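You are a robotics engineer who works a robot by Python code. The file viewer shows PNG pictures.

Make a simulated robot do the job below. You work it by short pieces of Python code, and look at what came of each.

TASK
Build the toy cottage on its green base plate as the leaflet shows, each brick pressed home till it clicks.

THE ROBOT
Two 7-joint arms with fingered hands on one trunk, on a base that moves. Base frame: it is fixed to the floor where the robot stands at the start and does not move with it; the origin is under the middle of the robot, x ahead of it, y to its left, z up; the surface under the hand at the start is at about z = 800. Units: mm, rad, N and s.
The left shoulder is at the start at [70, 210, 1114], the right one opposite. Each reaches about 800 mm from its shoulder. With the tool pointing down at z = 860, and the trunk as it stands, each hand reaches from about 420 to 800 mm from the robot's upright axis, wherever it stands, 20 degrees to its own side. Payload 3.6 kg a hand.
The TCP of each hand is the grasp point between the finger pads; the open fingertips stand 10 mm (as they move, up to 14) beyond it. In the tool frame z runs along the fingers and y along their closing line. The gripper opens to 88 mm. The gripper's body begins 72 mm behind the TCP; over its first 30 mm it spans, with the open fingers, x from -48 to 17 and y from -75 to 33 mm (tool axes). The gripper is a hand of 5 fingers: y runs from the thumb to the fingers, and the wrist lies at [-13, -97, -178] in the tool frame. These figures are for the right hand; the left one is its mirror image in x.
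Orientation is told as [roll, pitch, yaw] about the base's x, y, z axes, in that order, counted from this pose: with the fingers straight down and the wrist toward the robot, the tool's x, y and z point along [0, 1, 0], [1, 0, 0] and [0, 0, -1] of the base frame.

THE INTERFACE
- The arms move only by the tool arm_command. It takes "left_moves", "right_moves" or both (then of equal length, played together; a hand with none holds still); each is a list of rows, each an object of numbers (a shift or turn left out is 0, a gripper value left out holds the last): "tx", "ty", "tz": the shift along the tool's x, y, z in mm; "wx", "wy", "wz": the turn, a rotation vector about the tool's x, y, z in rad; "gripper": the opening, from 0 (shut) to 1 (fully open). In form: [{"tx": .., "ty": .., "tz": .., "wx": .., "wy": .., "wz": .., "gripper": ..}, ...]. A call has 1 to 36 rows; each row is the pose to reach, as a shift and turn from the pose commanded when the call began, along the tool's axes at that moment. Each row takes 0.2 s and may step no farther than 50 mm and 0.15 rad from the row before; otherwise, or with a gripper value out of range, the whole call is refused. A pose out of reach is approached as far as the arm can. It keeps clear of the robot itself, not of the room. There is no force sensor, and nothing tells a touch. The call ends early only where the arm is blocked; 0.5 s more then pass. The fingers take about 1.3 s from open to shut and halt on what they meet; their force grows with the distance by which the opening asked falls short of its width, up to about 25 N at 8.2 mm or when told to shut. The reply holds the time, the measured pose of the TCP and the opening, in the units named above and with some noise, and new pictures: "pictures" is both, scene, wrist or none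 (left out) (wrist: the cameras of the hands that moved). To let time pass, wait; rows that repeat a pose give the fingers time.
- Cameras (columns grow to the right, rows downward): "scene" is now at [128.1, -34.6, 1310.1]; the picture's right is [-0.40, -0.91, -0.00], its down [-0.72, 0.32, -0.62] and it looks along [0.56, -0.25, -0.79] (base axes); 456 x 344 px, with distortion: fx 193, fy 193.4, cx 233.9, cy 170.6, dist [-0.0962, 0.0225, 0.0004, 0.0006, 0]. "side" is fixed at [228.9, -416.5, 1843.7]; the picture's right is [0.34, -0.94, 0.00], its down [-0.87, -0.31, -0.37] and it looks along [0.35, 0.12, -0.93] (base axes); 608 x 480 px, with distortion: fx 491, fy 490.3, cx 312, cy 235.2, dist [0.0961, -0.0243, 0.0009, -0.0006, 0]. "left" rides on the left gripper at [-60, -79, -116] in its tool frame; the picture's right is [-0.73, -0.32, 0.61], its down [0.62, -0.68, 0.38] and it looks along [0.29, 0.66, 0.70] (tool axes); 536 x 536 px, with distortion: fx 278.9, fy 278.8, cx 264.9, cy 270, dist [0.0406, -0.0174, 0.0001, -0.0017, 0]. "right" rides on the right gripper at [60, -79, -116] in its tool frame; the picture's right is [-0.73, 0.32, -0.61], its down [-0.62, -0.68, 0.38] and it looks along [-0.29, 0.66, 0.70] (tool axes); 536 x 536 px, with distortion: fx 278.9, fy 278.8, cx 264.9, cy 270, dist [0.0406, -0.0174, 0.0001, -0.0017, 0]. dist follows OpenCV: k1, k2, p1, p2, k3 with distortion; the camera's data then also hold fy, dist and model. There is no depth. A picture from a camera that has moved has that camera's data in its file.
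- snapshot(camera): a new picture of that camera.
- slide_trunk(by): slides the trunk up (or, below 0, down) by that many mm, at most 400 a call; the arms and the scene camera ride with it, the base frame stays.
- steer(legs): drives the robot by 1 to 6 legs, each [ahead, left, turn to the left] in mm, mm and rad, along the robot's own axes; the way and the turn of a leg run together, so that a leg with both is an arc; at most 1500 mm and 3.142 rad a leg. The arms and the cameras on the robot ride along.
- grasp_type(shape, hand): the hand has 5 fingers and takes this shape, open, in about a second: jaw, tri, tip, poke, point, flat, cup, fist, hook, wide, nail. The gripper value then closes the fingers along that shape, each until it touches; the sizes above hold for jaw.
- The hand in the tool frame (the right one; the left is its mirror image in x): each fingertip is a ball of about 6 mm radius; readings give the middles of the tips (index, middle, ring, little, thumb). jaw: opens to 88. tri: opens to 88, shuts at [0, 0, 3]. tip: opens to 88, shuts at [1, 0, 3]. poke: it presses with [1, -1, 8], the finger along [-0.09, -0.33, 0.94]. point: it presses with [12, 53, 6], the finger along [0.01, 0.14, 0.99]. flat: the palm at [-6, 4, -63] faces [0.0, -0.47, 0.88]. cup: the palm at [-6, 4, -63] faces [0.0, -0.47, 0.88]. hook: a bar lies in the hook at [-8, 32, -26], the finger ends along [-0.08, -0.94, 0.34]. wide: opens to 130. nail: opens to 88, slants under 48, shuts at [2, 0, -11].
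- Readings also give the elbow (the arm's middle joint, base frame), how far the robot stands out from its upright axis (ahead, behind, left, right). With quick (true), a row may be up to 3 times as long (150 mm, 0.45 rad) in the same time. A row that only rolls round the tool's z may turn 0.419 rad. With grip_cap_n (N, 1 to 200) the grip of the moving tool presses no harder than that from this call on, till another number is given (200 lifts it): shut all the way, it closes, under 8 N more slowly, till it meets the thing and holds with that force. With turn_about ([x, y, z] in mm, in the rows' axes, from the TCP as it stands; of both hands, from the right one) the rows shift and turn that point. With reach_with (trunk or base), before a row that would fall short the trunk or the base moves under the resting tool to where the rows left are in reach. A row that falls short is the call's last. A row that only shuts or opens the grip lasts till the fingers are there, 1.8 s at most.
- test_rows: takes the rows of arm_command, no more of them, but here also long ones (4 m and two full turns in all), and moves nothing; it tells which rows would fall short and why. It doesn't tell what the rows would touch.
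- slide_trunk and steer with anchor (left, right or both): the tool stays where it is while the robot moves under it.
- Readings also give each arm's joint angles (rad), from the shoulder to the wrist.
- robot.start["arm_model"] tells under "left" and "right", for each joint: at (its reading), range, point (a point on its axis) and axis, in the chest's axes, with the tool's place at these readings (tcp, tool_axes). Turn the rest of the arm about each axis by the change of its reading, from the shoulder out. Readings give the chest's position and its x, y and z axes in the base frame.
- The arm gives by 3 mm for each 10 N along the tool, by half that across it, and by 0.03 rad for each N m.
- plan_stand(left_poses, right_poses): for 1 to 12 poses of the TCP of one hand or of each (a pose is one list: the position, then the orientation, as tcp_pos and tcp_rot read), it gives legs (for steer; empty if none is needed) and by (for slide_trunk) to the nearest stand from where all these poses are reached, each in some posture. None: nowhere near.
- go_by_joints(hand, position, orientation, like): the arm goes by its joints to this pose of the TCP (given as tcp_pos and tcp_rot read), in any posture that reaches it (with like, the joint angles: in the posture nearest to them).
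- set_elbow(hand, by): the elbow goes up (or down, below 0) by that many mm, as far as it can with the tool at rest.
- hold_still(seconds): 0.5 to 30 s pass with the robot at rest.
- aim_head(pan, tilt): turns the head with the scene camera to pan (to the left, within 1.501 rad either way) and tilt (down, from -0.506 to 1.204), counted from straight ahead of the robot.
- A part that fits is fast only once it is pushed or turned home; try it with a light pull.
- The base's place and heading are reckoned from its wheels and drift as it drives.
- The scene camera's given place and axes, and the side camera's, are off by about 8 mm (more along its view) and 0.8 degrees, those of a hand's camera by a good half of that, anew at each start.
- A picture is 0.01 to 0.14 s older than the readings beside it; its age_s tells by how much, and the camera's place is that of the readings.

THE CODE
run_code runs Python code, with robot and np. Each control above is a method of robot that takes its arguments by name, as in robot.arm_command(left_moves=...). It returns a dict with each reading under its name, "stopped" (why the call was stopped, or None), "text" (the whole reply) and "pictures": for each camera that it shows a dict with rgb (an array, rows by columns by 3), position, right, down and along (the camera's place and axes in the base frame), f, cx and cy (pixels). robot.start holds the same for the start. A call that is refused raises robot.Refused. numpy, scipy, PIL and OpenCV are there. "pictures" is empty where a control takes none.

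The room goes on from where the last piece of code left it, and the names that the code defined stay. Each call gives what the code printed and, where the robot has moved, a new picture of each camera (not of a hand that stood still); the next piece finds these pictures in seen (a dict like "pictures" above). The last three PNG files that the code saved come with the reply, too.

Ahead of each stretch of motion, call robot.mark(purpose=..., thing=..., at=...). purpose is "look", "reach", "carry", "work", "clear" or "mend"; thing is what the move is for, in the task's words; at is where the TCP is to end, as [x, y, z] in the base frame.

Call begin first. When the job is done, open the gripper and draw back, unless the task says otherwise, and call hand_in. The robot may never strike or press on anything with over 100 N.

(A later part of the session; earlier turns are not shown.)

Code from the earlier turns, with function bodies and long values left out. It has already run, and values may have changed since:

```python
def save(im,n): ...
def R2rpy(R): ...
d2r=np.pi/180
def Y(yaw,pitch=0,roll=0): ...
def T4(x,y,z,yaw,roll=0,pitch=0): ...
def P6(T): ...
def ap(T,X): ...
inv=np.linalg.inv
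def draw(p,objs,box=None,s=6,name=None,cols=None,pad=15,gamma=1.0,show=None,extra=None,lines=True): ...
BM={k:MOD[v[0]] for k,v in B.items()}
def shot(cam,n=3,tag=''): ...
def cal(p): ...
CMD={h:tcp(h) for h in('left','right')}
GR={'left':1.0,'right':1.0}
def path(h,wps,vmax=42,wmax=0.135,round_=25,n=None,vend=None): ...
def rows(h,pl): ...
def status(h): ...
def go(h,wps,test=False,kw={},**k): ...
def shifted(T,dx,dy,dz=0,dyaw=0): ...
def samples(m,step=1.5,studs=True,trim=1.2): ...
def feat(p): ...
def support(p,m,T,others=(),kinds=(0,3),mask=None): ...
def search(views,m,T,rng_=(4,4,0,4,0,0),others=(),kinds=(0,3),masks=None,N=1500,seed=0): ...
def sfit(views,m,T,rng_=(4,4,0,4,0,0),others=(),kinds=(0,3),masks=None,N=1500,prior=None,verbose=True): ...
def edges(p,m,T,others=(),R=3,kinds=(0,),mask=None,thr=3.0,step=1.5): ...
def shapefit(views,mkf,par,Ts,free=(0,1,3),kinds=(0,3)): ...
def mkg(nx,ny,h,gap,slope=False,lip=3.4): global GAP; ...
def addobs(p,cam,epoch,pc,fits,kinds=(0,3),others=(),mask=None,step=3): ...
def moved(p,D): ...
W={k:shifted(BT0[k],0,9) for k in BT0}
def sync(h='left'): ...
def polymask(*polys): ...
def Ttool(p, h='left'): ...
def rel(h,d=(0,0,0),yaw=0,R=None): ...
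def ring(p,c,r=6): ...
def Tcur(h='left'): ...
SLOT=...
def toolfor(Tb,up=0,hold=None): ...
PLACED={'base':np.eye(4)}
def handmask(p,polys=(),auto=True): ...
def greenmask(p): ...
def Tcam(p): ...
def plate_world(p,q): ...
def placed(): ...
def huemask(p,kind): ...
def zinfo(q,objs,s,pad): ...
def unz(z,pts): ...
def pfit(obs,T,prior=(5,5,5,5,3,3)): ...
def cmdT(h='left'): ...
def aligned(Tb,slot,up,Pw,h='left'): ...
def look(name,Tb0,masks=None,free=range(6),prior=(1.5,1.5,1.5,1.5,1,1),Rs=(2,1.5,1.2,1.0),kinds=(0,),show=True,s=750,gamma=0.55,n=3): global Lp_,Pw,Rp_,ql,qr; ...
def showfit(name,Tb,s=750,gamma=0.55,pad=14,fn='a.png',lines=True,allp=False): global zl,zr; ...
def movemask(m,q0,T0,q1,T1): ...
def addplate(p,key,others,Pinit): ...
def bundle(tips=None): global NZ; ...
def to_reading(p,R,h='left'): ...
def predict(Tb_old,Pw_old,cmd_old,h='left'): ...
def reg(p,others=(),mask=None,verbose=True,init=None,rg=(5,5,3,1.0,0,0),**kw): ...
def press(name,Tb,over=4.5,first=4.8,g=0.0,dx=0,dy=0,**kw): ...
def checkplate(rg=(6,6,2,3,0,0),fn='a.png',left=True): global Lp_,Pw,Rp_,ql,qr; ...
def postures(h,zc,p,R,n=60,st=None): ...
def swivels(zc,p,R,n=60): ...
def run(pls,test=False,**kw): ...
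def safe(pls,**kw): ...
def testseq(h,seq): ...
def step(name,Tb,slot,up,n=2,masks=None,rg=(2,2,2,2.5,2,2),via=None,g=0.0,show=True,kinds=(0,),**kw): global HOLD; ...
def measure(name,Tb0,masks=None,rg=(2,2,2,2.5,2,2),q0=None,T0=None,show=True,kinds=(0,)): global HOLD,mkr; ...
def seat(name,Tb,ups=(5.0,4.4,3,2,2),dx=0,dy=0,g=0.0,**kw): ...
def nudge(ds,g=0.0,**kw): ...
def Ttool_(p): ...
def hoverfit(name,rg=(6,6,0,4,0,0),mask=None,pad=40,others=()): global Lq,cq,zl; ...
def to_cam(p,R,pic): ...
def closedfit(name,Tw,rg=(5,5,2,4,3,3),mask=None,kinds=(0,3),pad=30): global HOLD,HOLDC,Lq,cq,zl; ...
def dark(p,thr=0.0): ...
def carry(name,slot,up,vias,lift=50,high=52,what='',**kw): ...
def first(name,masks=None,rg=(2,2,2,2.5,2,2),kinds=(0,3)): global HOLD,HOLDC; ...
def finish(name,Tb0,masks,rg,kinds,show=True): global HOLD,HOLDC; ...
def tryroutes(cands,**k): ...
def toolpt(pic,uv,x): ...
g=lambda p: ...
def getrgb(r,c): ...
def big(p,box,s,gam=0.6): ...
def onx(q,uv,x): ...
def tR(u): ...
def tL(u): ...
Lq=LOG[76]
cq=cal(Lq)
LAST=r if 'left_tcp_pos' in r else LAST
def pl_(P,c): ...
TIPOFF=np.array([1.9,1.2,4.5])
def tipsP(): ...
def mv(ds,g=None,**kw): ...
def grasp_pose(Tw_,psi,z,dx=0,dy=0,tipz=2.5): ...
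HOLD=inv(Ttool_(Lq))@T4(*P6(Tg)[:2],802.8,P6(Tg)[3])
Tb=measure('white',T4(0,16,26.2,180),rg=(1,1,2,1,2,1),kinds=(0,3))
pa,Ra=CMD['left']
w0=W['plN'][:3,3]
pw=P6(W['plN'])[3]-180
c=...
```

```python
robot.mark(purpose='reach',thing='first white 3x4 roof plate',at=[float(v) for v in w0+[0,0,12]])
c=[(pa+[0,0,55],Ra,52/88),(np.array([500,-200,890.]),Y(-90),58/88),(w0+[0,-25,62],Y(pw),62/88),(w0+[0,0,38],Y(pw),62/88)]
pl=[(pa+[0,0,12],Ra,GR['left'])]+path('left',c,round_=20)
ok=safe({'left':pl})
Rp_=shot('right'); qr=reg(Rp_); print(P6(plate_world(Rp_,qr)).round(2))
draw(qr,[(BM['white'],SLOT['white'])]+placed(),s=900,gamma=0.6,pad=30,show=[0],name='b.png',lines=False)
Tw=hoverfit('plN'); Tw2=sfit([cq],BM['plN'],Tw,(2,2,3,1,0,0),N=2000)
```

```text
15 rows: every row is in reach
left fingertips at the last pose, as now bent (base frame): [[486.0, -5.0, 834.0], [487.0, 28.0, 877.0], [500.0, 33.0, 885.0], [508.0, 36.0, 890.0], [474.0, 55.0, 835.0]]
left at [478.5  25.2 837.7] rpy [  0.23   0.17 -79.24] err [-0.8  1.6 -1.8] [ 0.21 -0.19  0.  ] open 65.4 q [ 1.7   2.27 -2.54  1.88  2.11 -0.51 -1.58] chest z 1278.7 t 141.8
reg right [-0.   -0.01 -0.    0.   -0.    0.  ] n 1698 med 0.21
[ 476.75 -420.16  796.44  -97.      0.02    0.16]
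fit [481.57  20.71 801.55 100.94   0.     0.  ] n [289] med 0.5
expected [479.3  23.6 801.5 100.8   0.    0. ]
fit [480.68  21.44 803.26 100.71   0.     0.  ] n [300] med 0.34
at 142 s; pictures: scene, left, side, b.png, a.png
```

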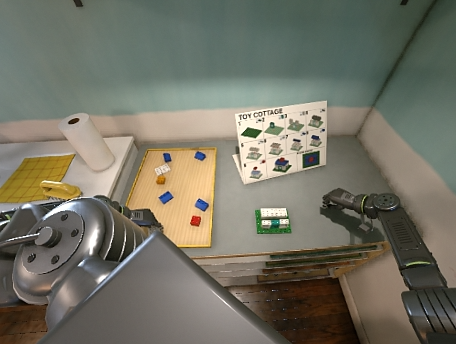

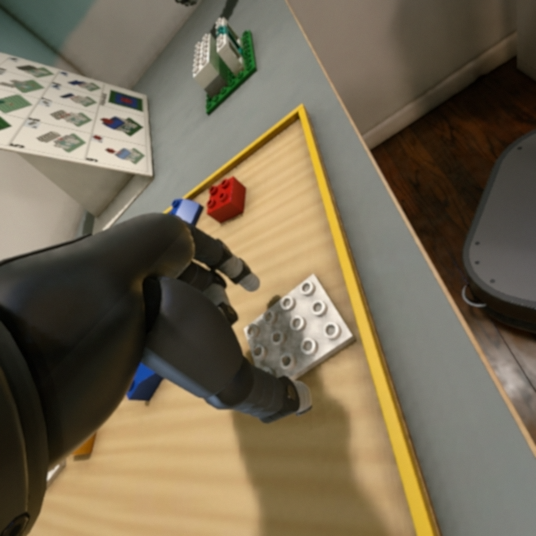

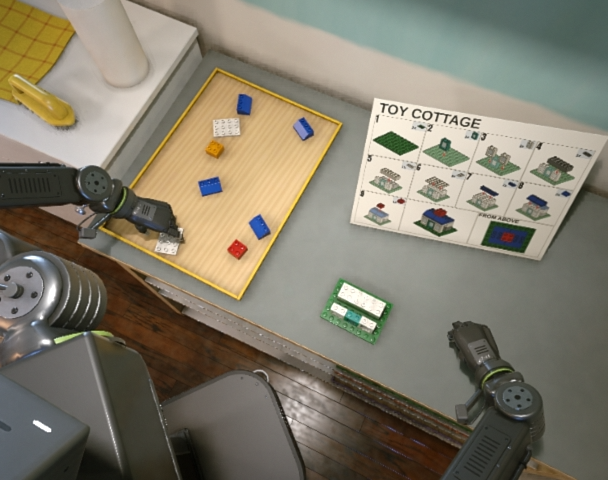

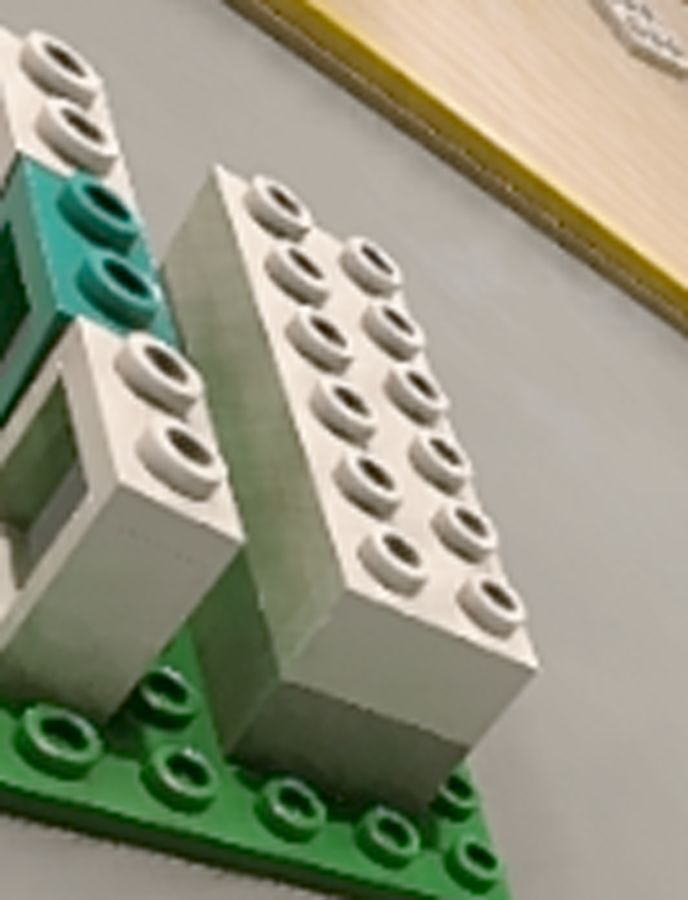

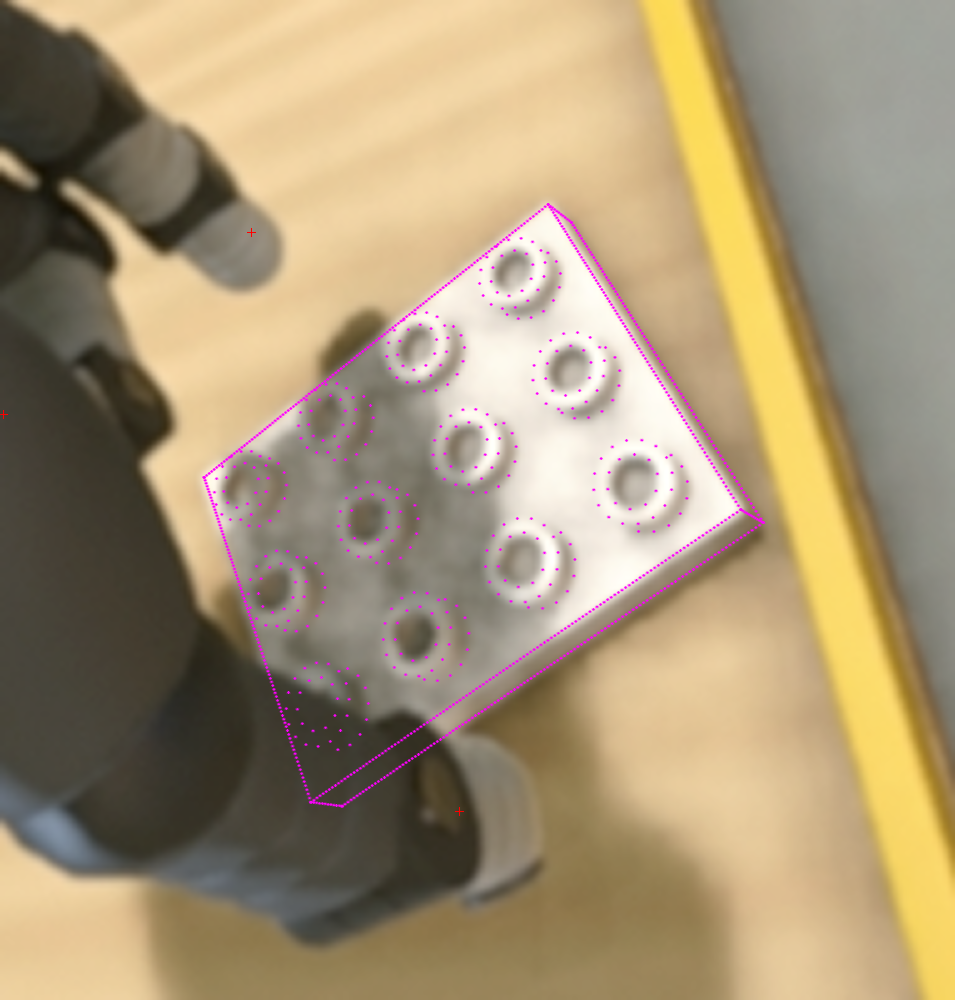

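```python
W['base']=T4(476.3,-420.3,796.3,-97.0)
print(LAST['left_fingertips'])
Tp=T4(*P6(Tw2)[:2],802.9,P6(Tw2)[3])
pg,Rg=grasp_pose(Tp,P6(Tp)[3]-180,5.0,tipz=2.2); p1,R1=to_cam(pg,Rg,Lq); print(p1.round(1))
pl=path('left',[(p1,R1,57/88)],n=4)+[(p1,R1,57/88)]
ok=safe({'left':pl})
Tg=closedfit('plN',Tp,rg=(2,2,2,1.5,0,0))
print(ap(inv(HOLD),np.array(LAST['left_fingertips'])+TIPOFF)[[0,4]].round(1))
```

```text
[[-1.2, 35.9, 4.4], [6.9, -2.3, -38.5], [20.4, -5.6, -45.8], [29.2, -7.1, -51.5], [0.8, -37.7, 2.9]]
[479.4  19.8 815.4]
5 rows: every row is in reach
left fingertips at the last pose, as now bent (base frame): [[487.0, -16.0, 810.0], [487.0, 24.0, 853.0], [500.0, 30.0, 860.0], [509.0, 32.0, 866.0], [473.0, 57.0, 811.0]]
left at [482.2  20.7 815.8] rpy [ -0.11  -0.06 -79.13] err [2.8 0.9 0.4] [ 0.24 -0.09  0.23] open 56.3 q [ 1.98  2.47 -2.56  1.81  1.79 -0.74 -1.44] chest z 1277.2 t 143.5
fit [479.46  20.35 801.79 100.59   0.     0.  ] n [250] med 0.34
tips in brick frame [[-35.7, 0.3, 11.0], [3.1, -7.0, 53.5], [5.6, -20.2, 58.8], [7.1, -29.0, 64.5], [34.6, 0.8, 9.5]]
[[-36.9  -1.6   6.5]
 [ 33.4  -1.1   5. ]]
at 143 s; pictures: scene, left, side, a.png
```

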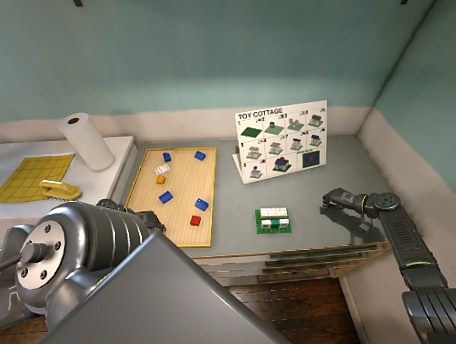

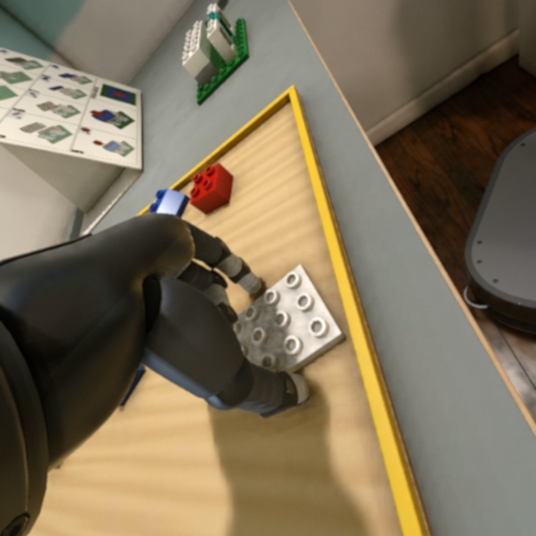

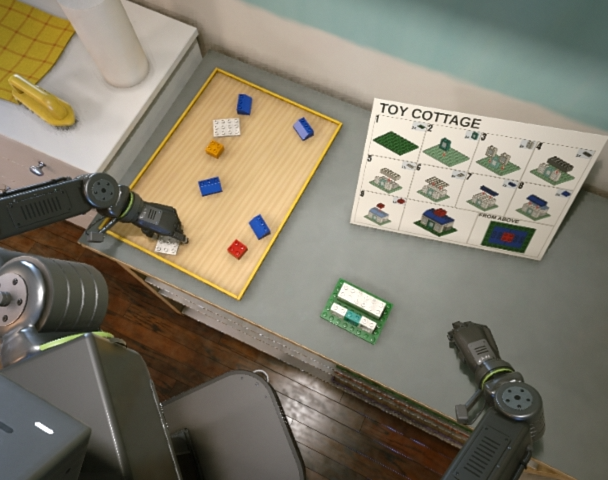

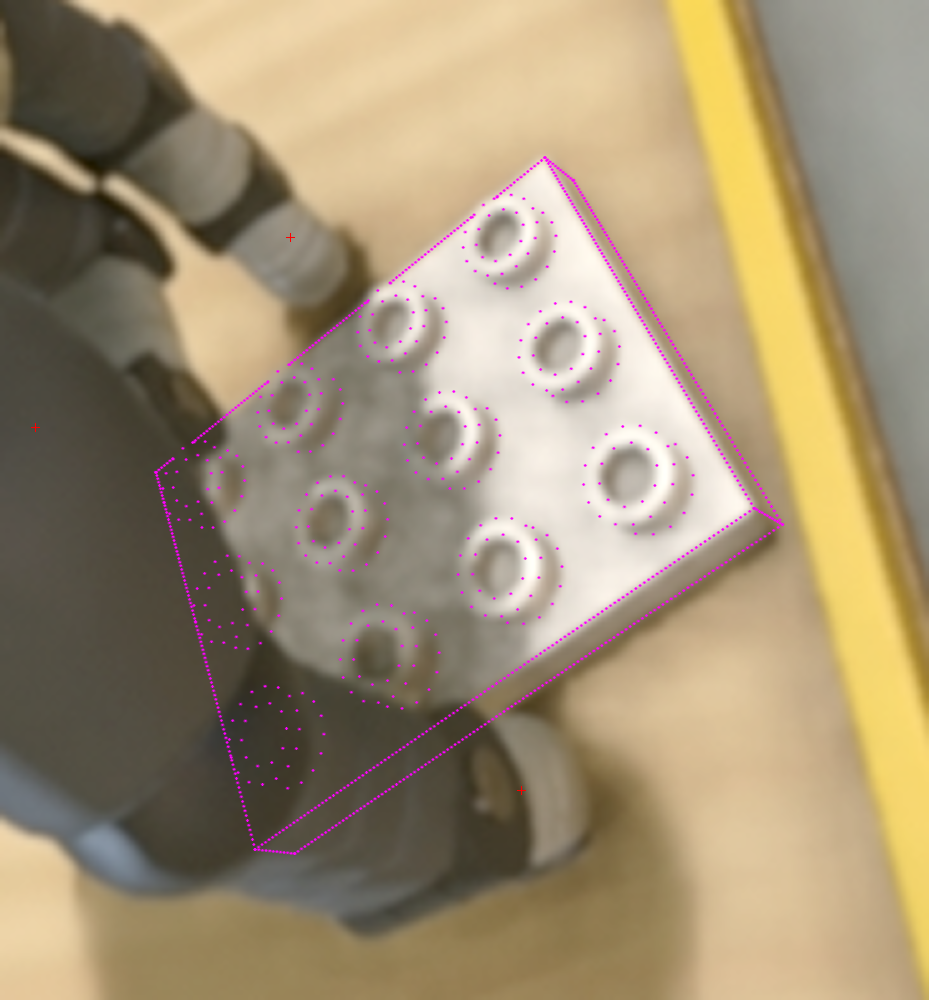

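```python
print(LAST['left_fingertips'])
pa,Ra=CMD['left']; p1=pa+Tp[:3,:3]@np.array([1.2,1.2,-0.3])
ok=safe({'left':[(p1,Ra,52/88),(p1,Ra,0.0)]},grip_cap_n=10)
print(LAST['left_fingertips'])
Tg=closedfit('plN',Tg,rg=(3,2,2,2.5,3,3)); H0=HOLD.copy()
print(ap(inv(HOLD),np.array(LAST['left_fingertips'])+TIPOFF)[[0,4]].round(1))
```

```text
[[-0.2, 35.5, 2.1], [7.2, -3.2, -40.5], [20.4, -5.6, -45.8], [29.2, -7.1, -51.5], [-0.5, -34.8, 3.5]]
2 rows: every row is in reach
left fingertips at the last pose, as now bent (base frame): [[486.0, -14.0, 811.0], [485.0, 25.0, 853.0], [499.0, 31.0, 859.0], [507.0, 33.0, 865.0], [473.0, 55.0, 810.0]]
left at [479.5  21.2 815.2] rpy [ -0.11  -0.17 -79.13] err [1.5 0.5 0.1] [ 0.13 -0.11  0.23] open 41.3 q [ 1.98  2.48 -2.56  1.82  1.79 -0.75 -1.45] chest z 1277.2 t 144.6
[[-0.5, 25.1, 2.5], [6.6, -3.5, -46.4], [21.1, -6.6, -52.2], [29.5, -5.6, -57.0], [0.2, -28.9, 3.5]]
fit [479.94  22.4  802.32 100.48   0.86   0.25] n [249] med 0.27
tips in brick frame [[-25.2, 1.6, 11.3], [3.4, -4.6, 60.3], [6.5, -18.9, 66.4], [5.5, -27.3, 71.3], [28.8, 1.1, 10.4]]
[[-26.4  -0.4   6.8]
 [ 27.6  -0.8   5.9]]
at 145 s; pictures: scene, left, side, a.png
```

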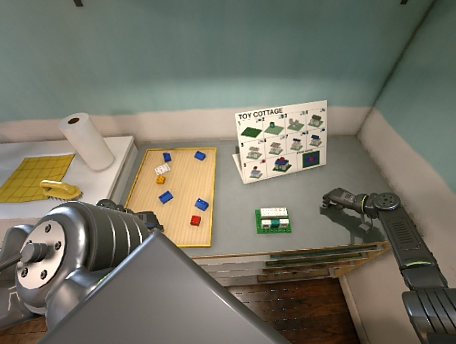

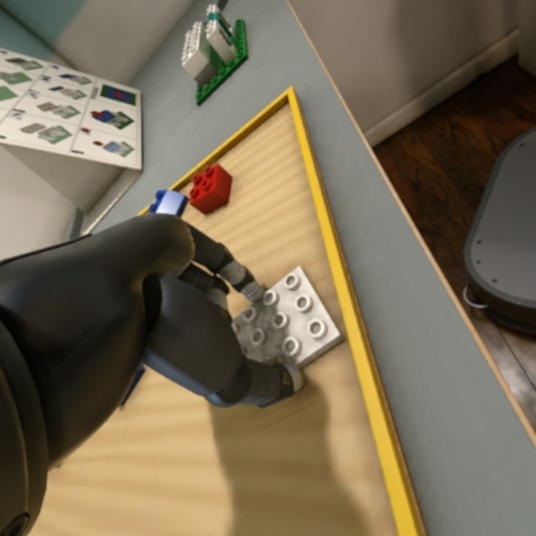

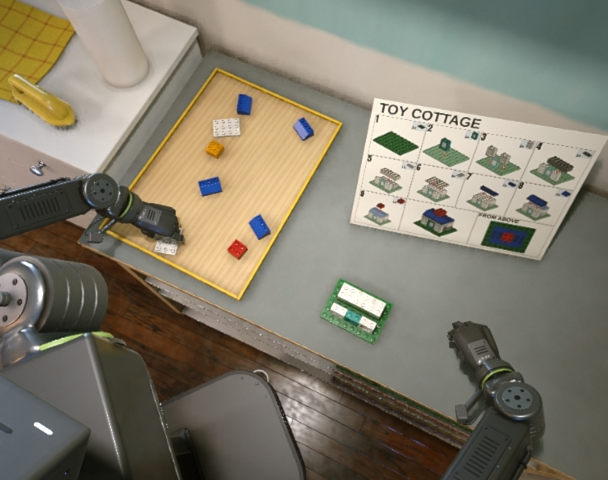

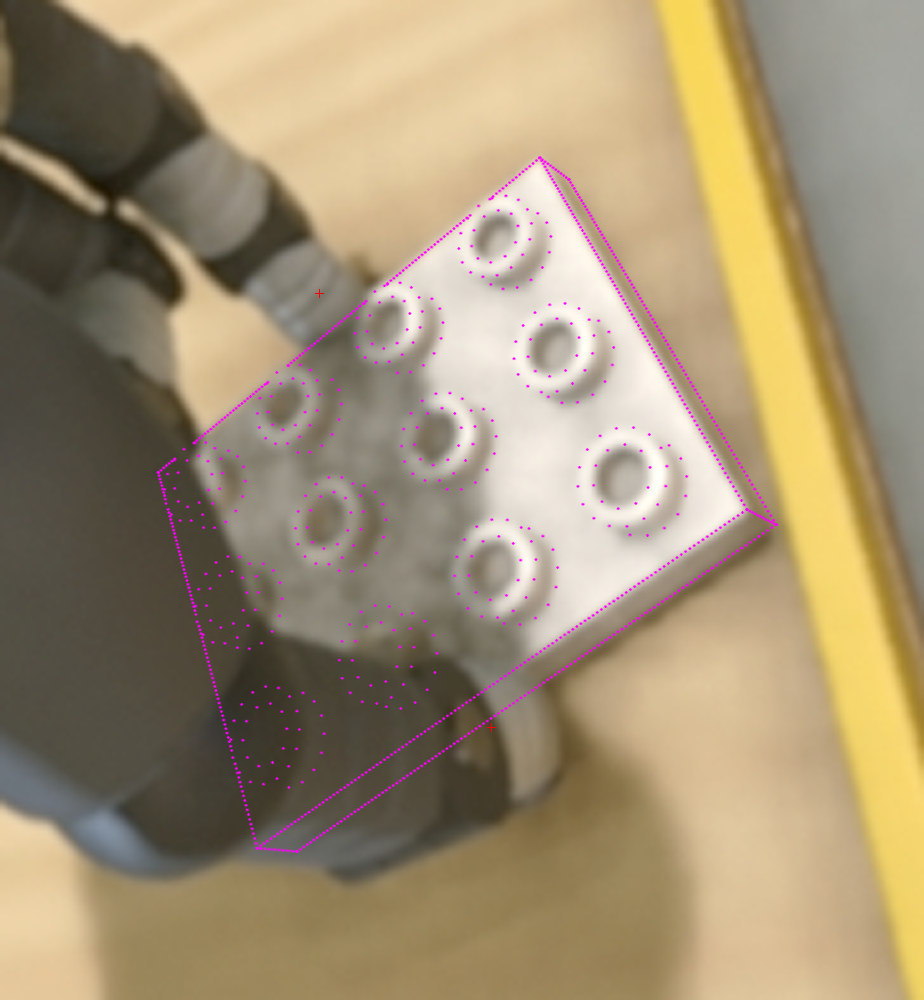

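```python
SLOT['plN']=T4(-24,0,44.8,180)
pt_,Rt=toolfor(W['base']@SLOT['plN'],0); print(pt_.round(1),(R2rpy(Rt)/d2r).round(1))
robot.mark(purpose='carry',thing='first white 3x4 roof plate',at=[float(v) for v in pt_])
pa,Ra=CMD['left']
ok=safe({'left':[(pa+[0,0,6],Ra,0.0),(pa+[0,0,16],Ra,0.0)]})
print(LAST['left_fingertips'])
Tg=closedfit('plN',Tcur()@H0,rg=(3,2,3,2.5,6,6)); print(P6(inv(H0)@HOLD).round(2))
print(ap(inv(HOLD),np.array(LAST['left_fingertips'])+TIPOFF)[[0,4]].round(1))
```

```text
[ 478.  -396.4  854.9] [  0.9   0.1 -96.7]
2 rows: every row is in reach
left fingertips at the last pose, as now bent (base frame): [[484.0, -5.0, 827.0], [485.0, 25.0, 876.0], [499.0, 31.0, 881.0], [507.0, 32.0, 886.0], [474.0, 49.0, 826.0]]
left at [479.8  19.3 829.4] rpy [ -0.11  -0.17 -79.13] err [ 1.8 -1.4 -1.7] [ 0.13 -0.11  0.23] open 23.4 q [ 1.9   2.44 -2.53  1.86  1.84 -0.7  -1.44] chest z 1276.7 t 145.7
[[-1.0, 12.8, 2.9], [7.1, -1.4, -47.8], [20.8, -3.7, -53.8], [31.1, -5.3, -58.1], [-0.5, -14.8, 0.7]]
fit [474.35  21.65 815.56  98.15  -2.05  -8.08] n [236] med 0.25
tips in brick frame [[-13.3, -2.4, 12.3], [8.5, -11.6, 60.1], [12.2, -25.4, 65.1], [14.9, -35.8, 68.6], [14.3, -1.6, 10.5]]
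[ 2.17  3.32  0.53 -2.26 -3.07 -8.48]
[[-15.1  -4.2   8. ]
 [ 12.6  -3.4   6.2]]
at 147 s; pictures: scene, left, side, a.png
```

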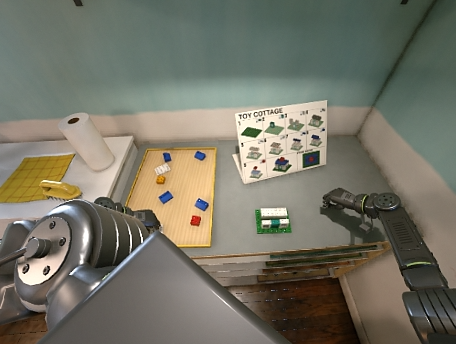

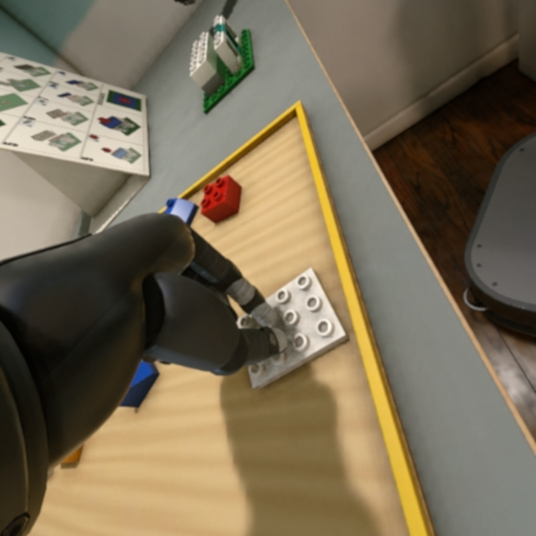

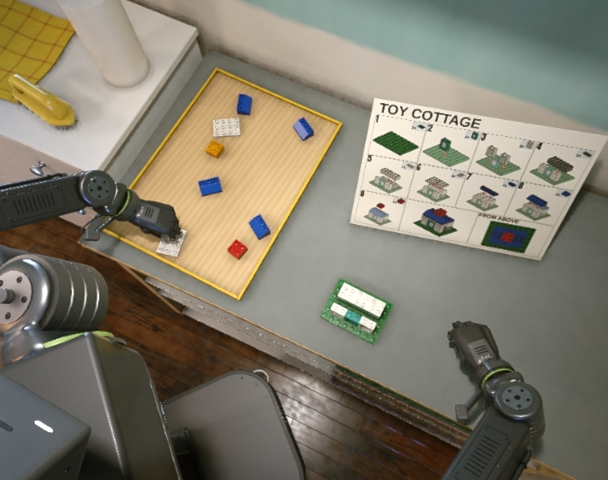

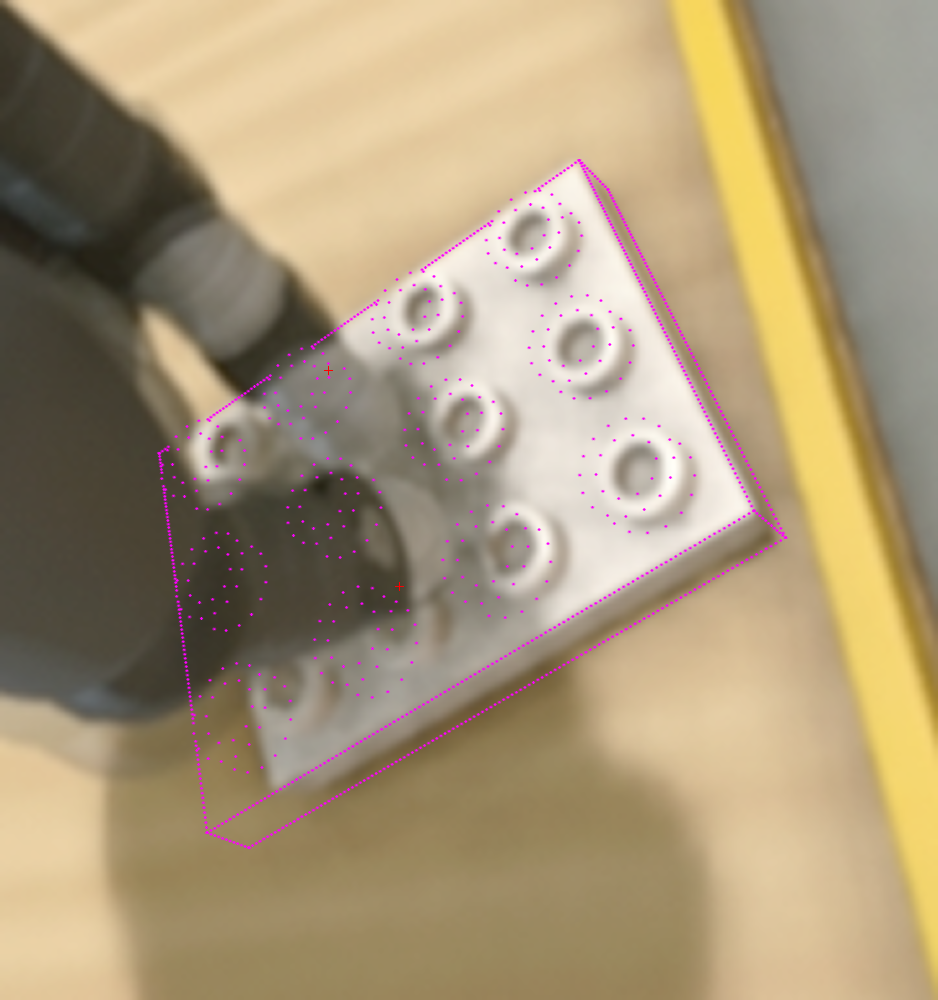

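```python
robot.mark(purpose='mend',thing='first white 3x4 roof plate',at=[479,21,812])
r=robot.grasp_type(shape='nail',hand='left'); LAST=r; GR['left']=1.0
print(LAST['left_fingertips'],LAST['left_opening'])
pa,Ra=CMD['left']
ok=safe({'left':[(pa,Ra,52/88)]})
print(LAST['left_fingertips'])
W['plN']=Tp
Tw=hoverfit('plN',rg=(6,6,2,5,0,0)); 
print(ap(inv(Tw)@Ttool_(Lq),np.array(LAST['left_fingertips'])+TIPOFF).round(1))
save(big(Lq,(150,210,370,440),4.5,0.6),'b.png')
```

```text
[[-0.2, 44.3, 3.3], [6.8, -2.8, -39.5], [20.8, -6.1, -47.0], [30.3, -5.1, -52.0], [-0.2, -48.3, 1.8]] 79.6
1 rows: every row is in reach
left fingertips at the last pose, as now bent (base frame): [[488.0, -27.0, 828.0], [485.0, 25.0, 868.0], [499.0, 31.0, 876.0], [507.0, 32.0, 881.0], [470.0, 70.0, 828.0]]
left at [479.8  19.3 829.4] rpy [ -0.11  -0.17 -79.13] err [ 1.8 -1.4 -1.7] [ 0.13 -0.11  0.23] open 52.1 q [ 1.9   2.44 -2.53  1.86  1.84 -0.7  -1.44] chest z 1276.7 t 149.1
[[-0.3, 24.7, -6.8], [7.0, -3.0, -43.0], [20.9, -6.4, -49.2], [30.3, -6.8, -53.7], [-1.0, -25.4, -9.4]]
fit [478.39  13.69 802.07  96.6    0.     0.  ] n [302] med 0.29
expected [480.7  21.4 802.9 100.7   0.    0. ]
[[-19.4  -2.8  29.2]
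 [  9.   -8.1  65.2]
 [ 13.4 -21.7  71.4]
 [ 14.5 -31.1  75.9]
 [ 30.6   1.5  31.5]]
at 149 s; pictures: scene, left, side, a.png, b.png
```

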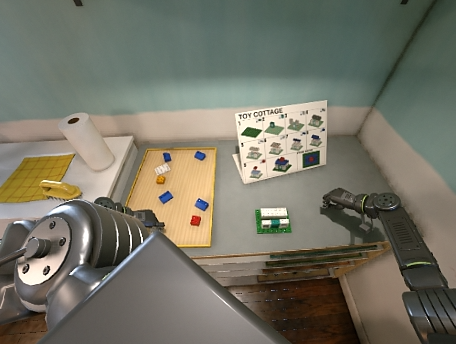

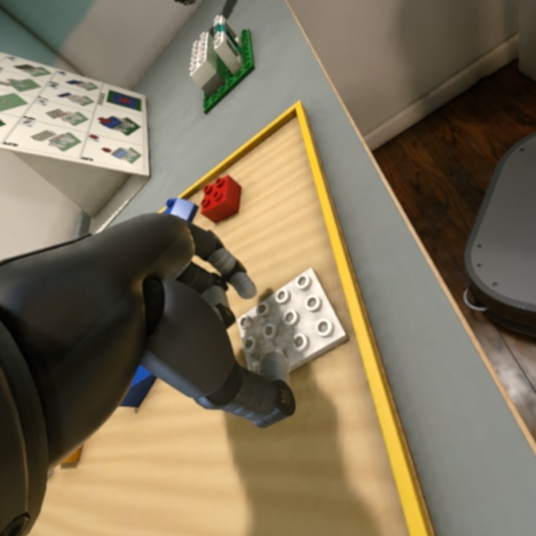

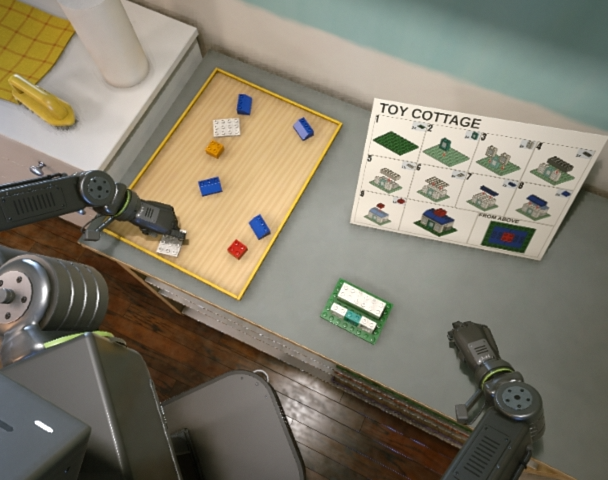

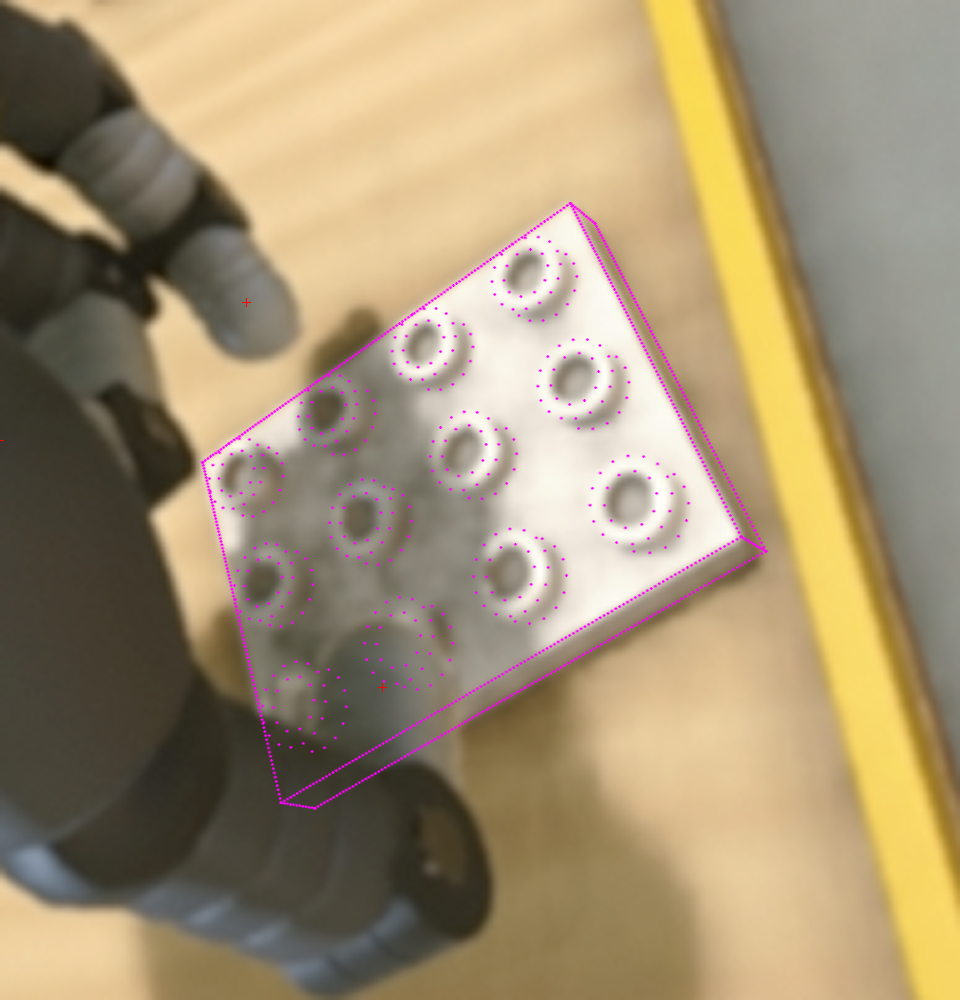

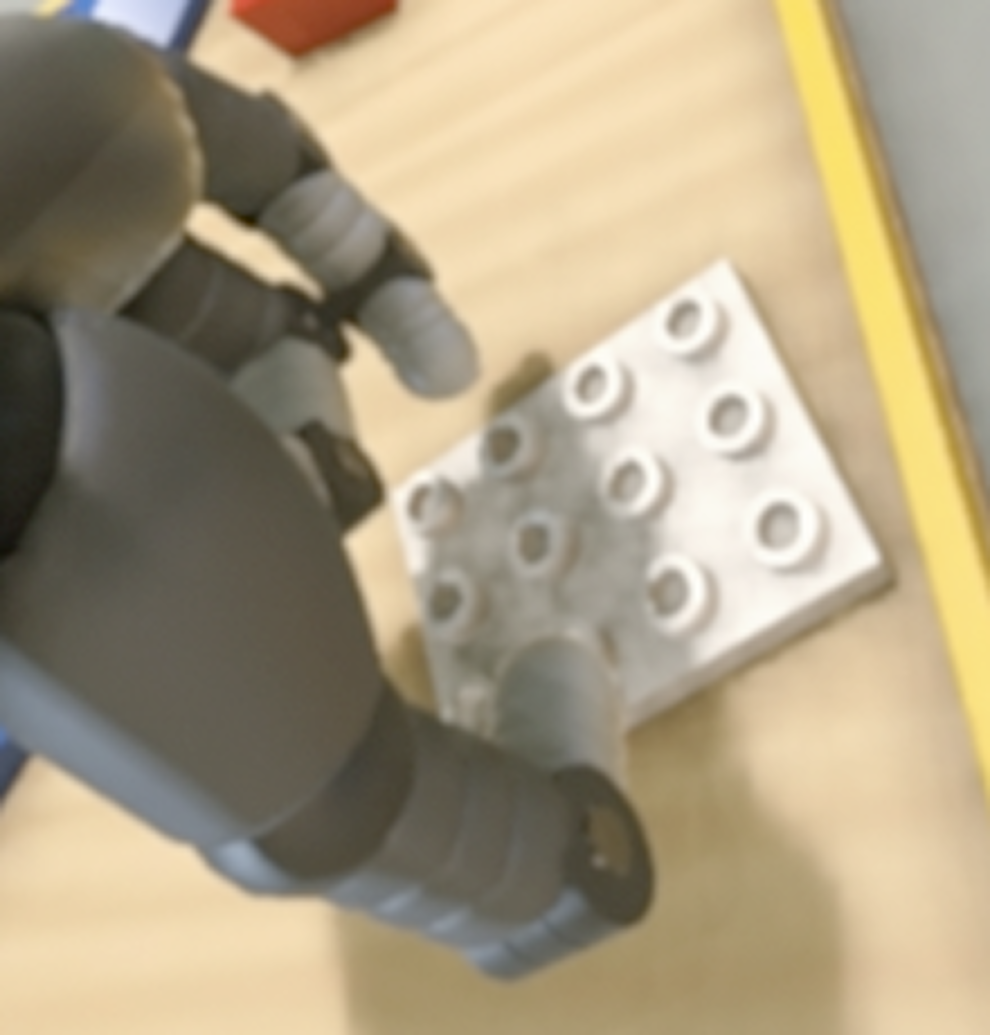

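```python
Tp=Tw.copy()
pg,Rg=grasp_pose(Tp,P6(Tp)[3]-180,17,tipz=-5.0); p1,R1=to_cam(pg,Rg,Lq); print(p1.round(1))
ok=safe({'left':path('left',[(p1,R1,63/88)],n=2)+[(p1,R1,63/88)]})
print(LAST['left_fingertips'])
W['plN']=Tp
Tw=hoverfit('plN',rg=(2,2,2,1.5,0,0)); 
print(ap(inv(Tw)@Ttool_(Lq),np.array(LAST['left_fingertips'])+TIPOFF).round(1))
```

```text
[477.4  15.5 820.9]
3 rows: every row is in reach
left fingertips at the last pose, as now bent (base frame): [[480.0, -10.0, 826.0], [485.0, 19.0, 861.0], [499.0, 24.0, 868.0], [507.0, 26.0, 873.0], [476.0, 40.0, 828.0]]
left at [478.7  15.9 818.2] rpy [ -0.23   0.34 -83.25] err [ 1.3  0.4 -2.7] [0.35 0.1  0.33] open 63.1 q [ 1.96  2.43 -2.56  1.83  1.8  -0.76 -1.47] chest z 1276.5 t 150.2
[[0.3, 38.0, -2.5], [6.7, -2.7, -39.0], [21.7, -5.6, -47.0], [29.1, -6.8, -51.7], [0.2, -37.5, -2.1]]
fit [479.08  14.   803.08  96.42   0.     0.  ] n [313] med 0.35
expected [478.4  13.7 802.1  96.6   0.    0. ]
[[-37.6  -1.2  14.4]
 [  3.   -7.4  51.1]
 [  5.9 -22.4  59. ]
 [  7.1 -29.8  63.7]
 [ 37.9  -0.7  14.3]]
at 150 s; pictures: scene, left, side, a.png
```

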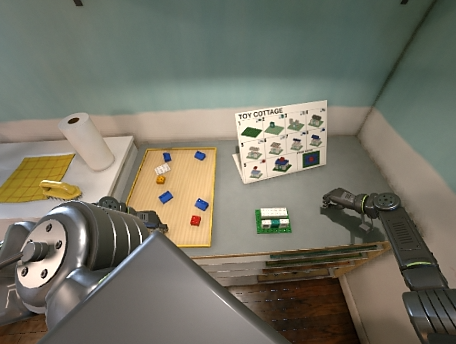

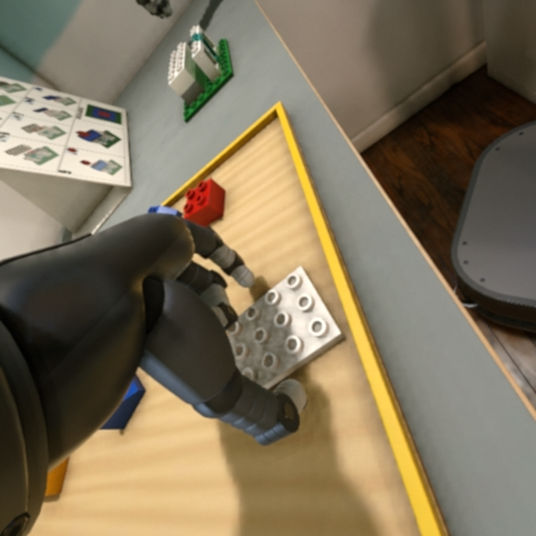

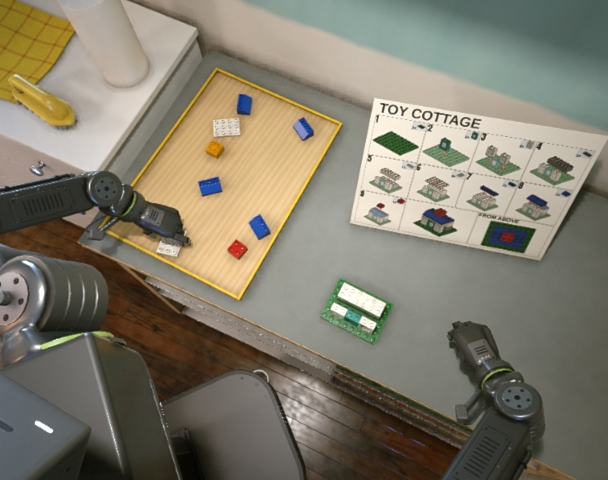

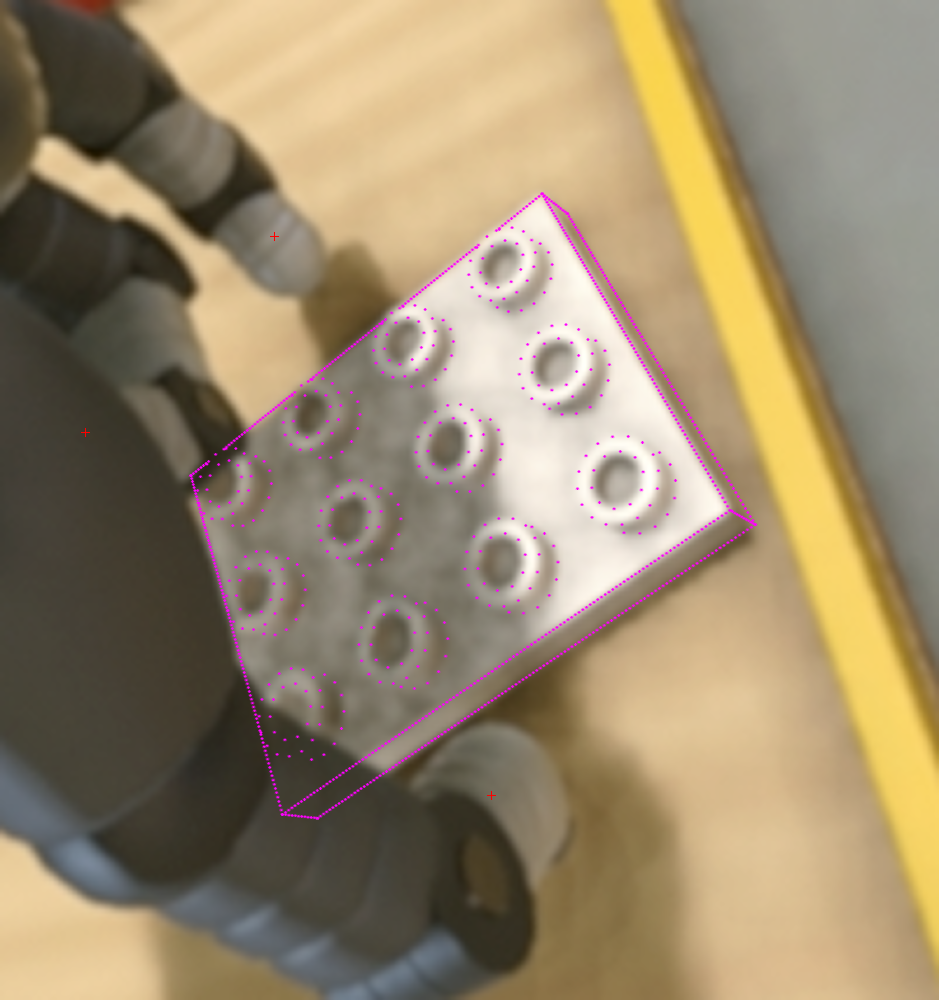

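```python
Tp=Tw.copy(); pa,Ra=CMD['left']; o=Tp[:3,:3]@np.array([0,0.9,0])
ok=safe({'left':[(pa+o+[0,0,-5],Ra,61/88),(pa+o+[0,0,-9.5],Ra,59/88),(pa+o+[0,0,-12],Ra,58.5/88),(pa+o+[0,0,-12],Ra,58.5/88)]})
print(LAST['left_fingertips'])
Tg=closedfit('plN',Tp,rg=(2,2,2,1.5,0,0))
print(ap(inv(HOLD),np.array(LAST['left_fingertips'])+TIPOFF)[[0,4]].round(1))
```

```text
4 rows: every row is in reach
left fingertips at the last pose, as now bent (base frame): [[482.0, -21.0, 809.0], [484.0, 19.0, 846.0], [498.0, 24.0, 854.0], [507.0, 26.0, 859.0], [473.0, 53.0, 809.0]]
left at [477.8  15.6 808.8] rpy [  0.     0.63 -83.31] err [ 1.3  0.2 -0.1] [ 0.66 -0.09  0.27] open 60.0 q [ 2.05  2.51 -2.55  1.81  1.7  -0.84 -1.46] chest z 1276.0 t 151.5
[[-1.3, 25.9, -4.4], [6.6, -3.2, -45.4], [21.3, -6.4, -51.1], [30.1, -6.9, -56.1], [0.3, -30.8, -4.2]]
fit [478.71  17.28 802.79  96.18   0.     0.  ] n [247] med 0.26
tips in brick frame [[-27.1, 3.2, 11.1], [1.7, -4.4, 52.4], [4.9, -19.0, 58.2], [5.4, -27.8, 63.2], [29.6, 2.1, 11.5]]
[[-28.2   1.3   6.6]
 [ 28.5   0.2   7. ]]
at 152 s; pictures: scene, left, side, a.png
```

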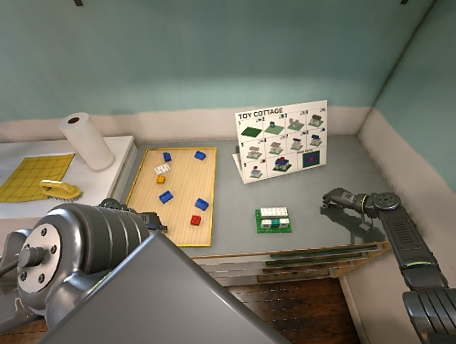

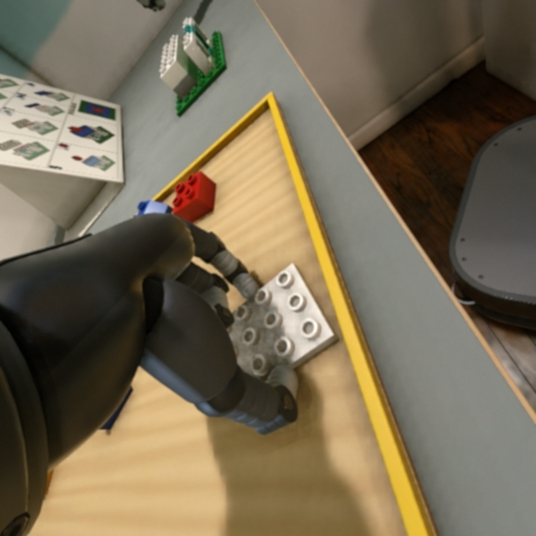

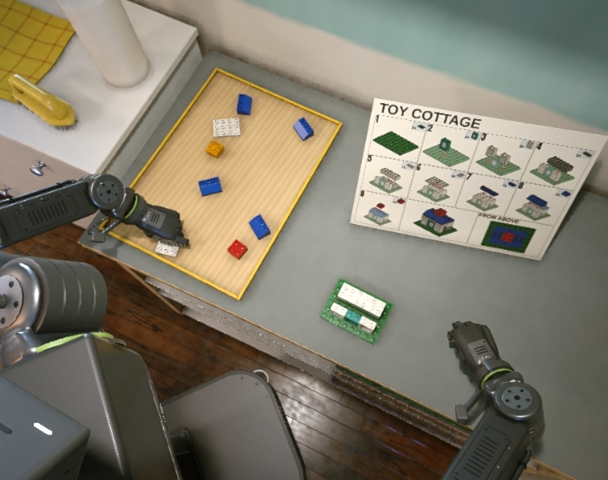

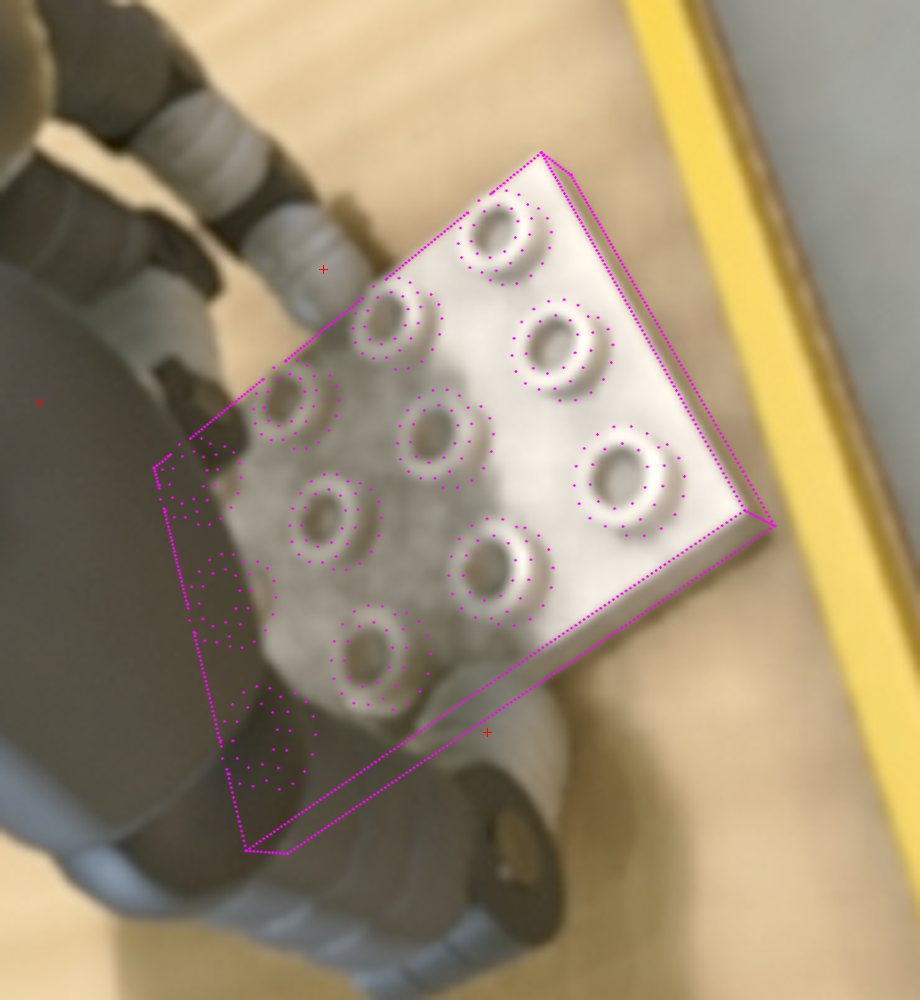

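```python
pa,Ra=CMD['left']
ok=safe({'left':[(pa+[0,0,-1.0],Ra,0.0),(pa+[0,0,-1.0],Ra,0.0),(pa+[0,0,-1.0],Ra,0.0)]},grip_cap_n=5)
print(LAST['left_fingertips'])
Tg=closedfit('plN',Tg,rg=(3,2,2,2,2,2)); H0=HOLD.copy()
print(ap(inv(HOLD),np.array(LAST['left_fingertips'])+TIPOFF)[[0,4]].round(1))
```

```text
3 rows: every row is in reach
left fingertips at the last pose, as now bent (base frame): [[479.0, -11.0, 810.0], [484.0, 19.0, 851.0], [498.0, 24.0, 857.0], [507.0, 26.0, 862.0], [474.0, 46.0, 810.0]]
left at [477.   16.9 807.9] rpy [ -0.06   0.34 -83.25] err [0.5 1.5 0. ] [ 0.37 -0.07  0.33] open 58.1 q [ 2.06  2.51 -2.55  1.8   1.71 -0.85 -1.46] chest z 1275.9 t 152.5
[[-0.6, 28.3, -4.9], [7.4, -2.2, -48.2], [20.9, -4.6, -54.2], [29.9, -4.5, -59.0], [-0.2, -30.9, -5.1]]
fit [478.03  16.21 803.45  96.26   0.34  -0.24] n [247] med 0.26
tips in brick frame [[-28.6, 2.3, 10.8], [1.9, -5.2, 54.2], [4.4, -18.6, 60.3], [4.3, -27.6, 65.2], [30.6, 2.4, 11.1]]
[[-29.7   0.3   6.3]
 [ 29.5   0.4   6.7]]
at 153 s; pictures: scene, side, a.png
```

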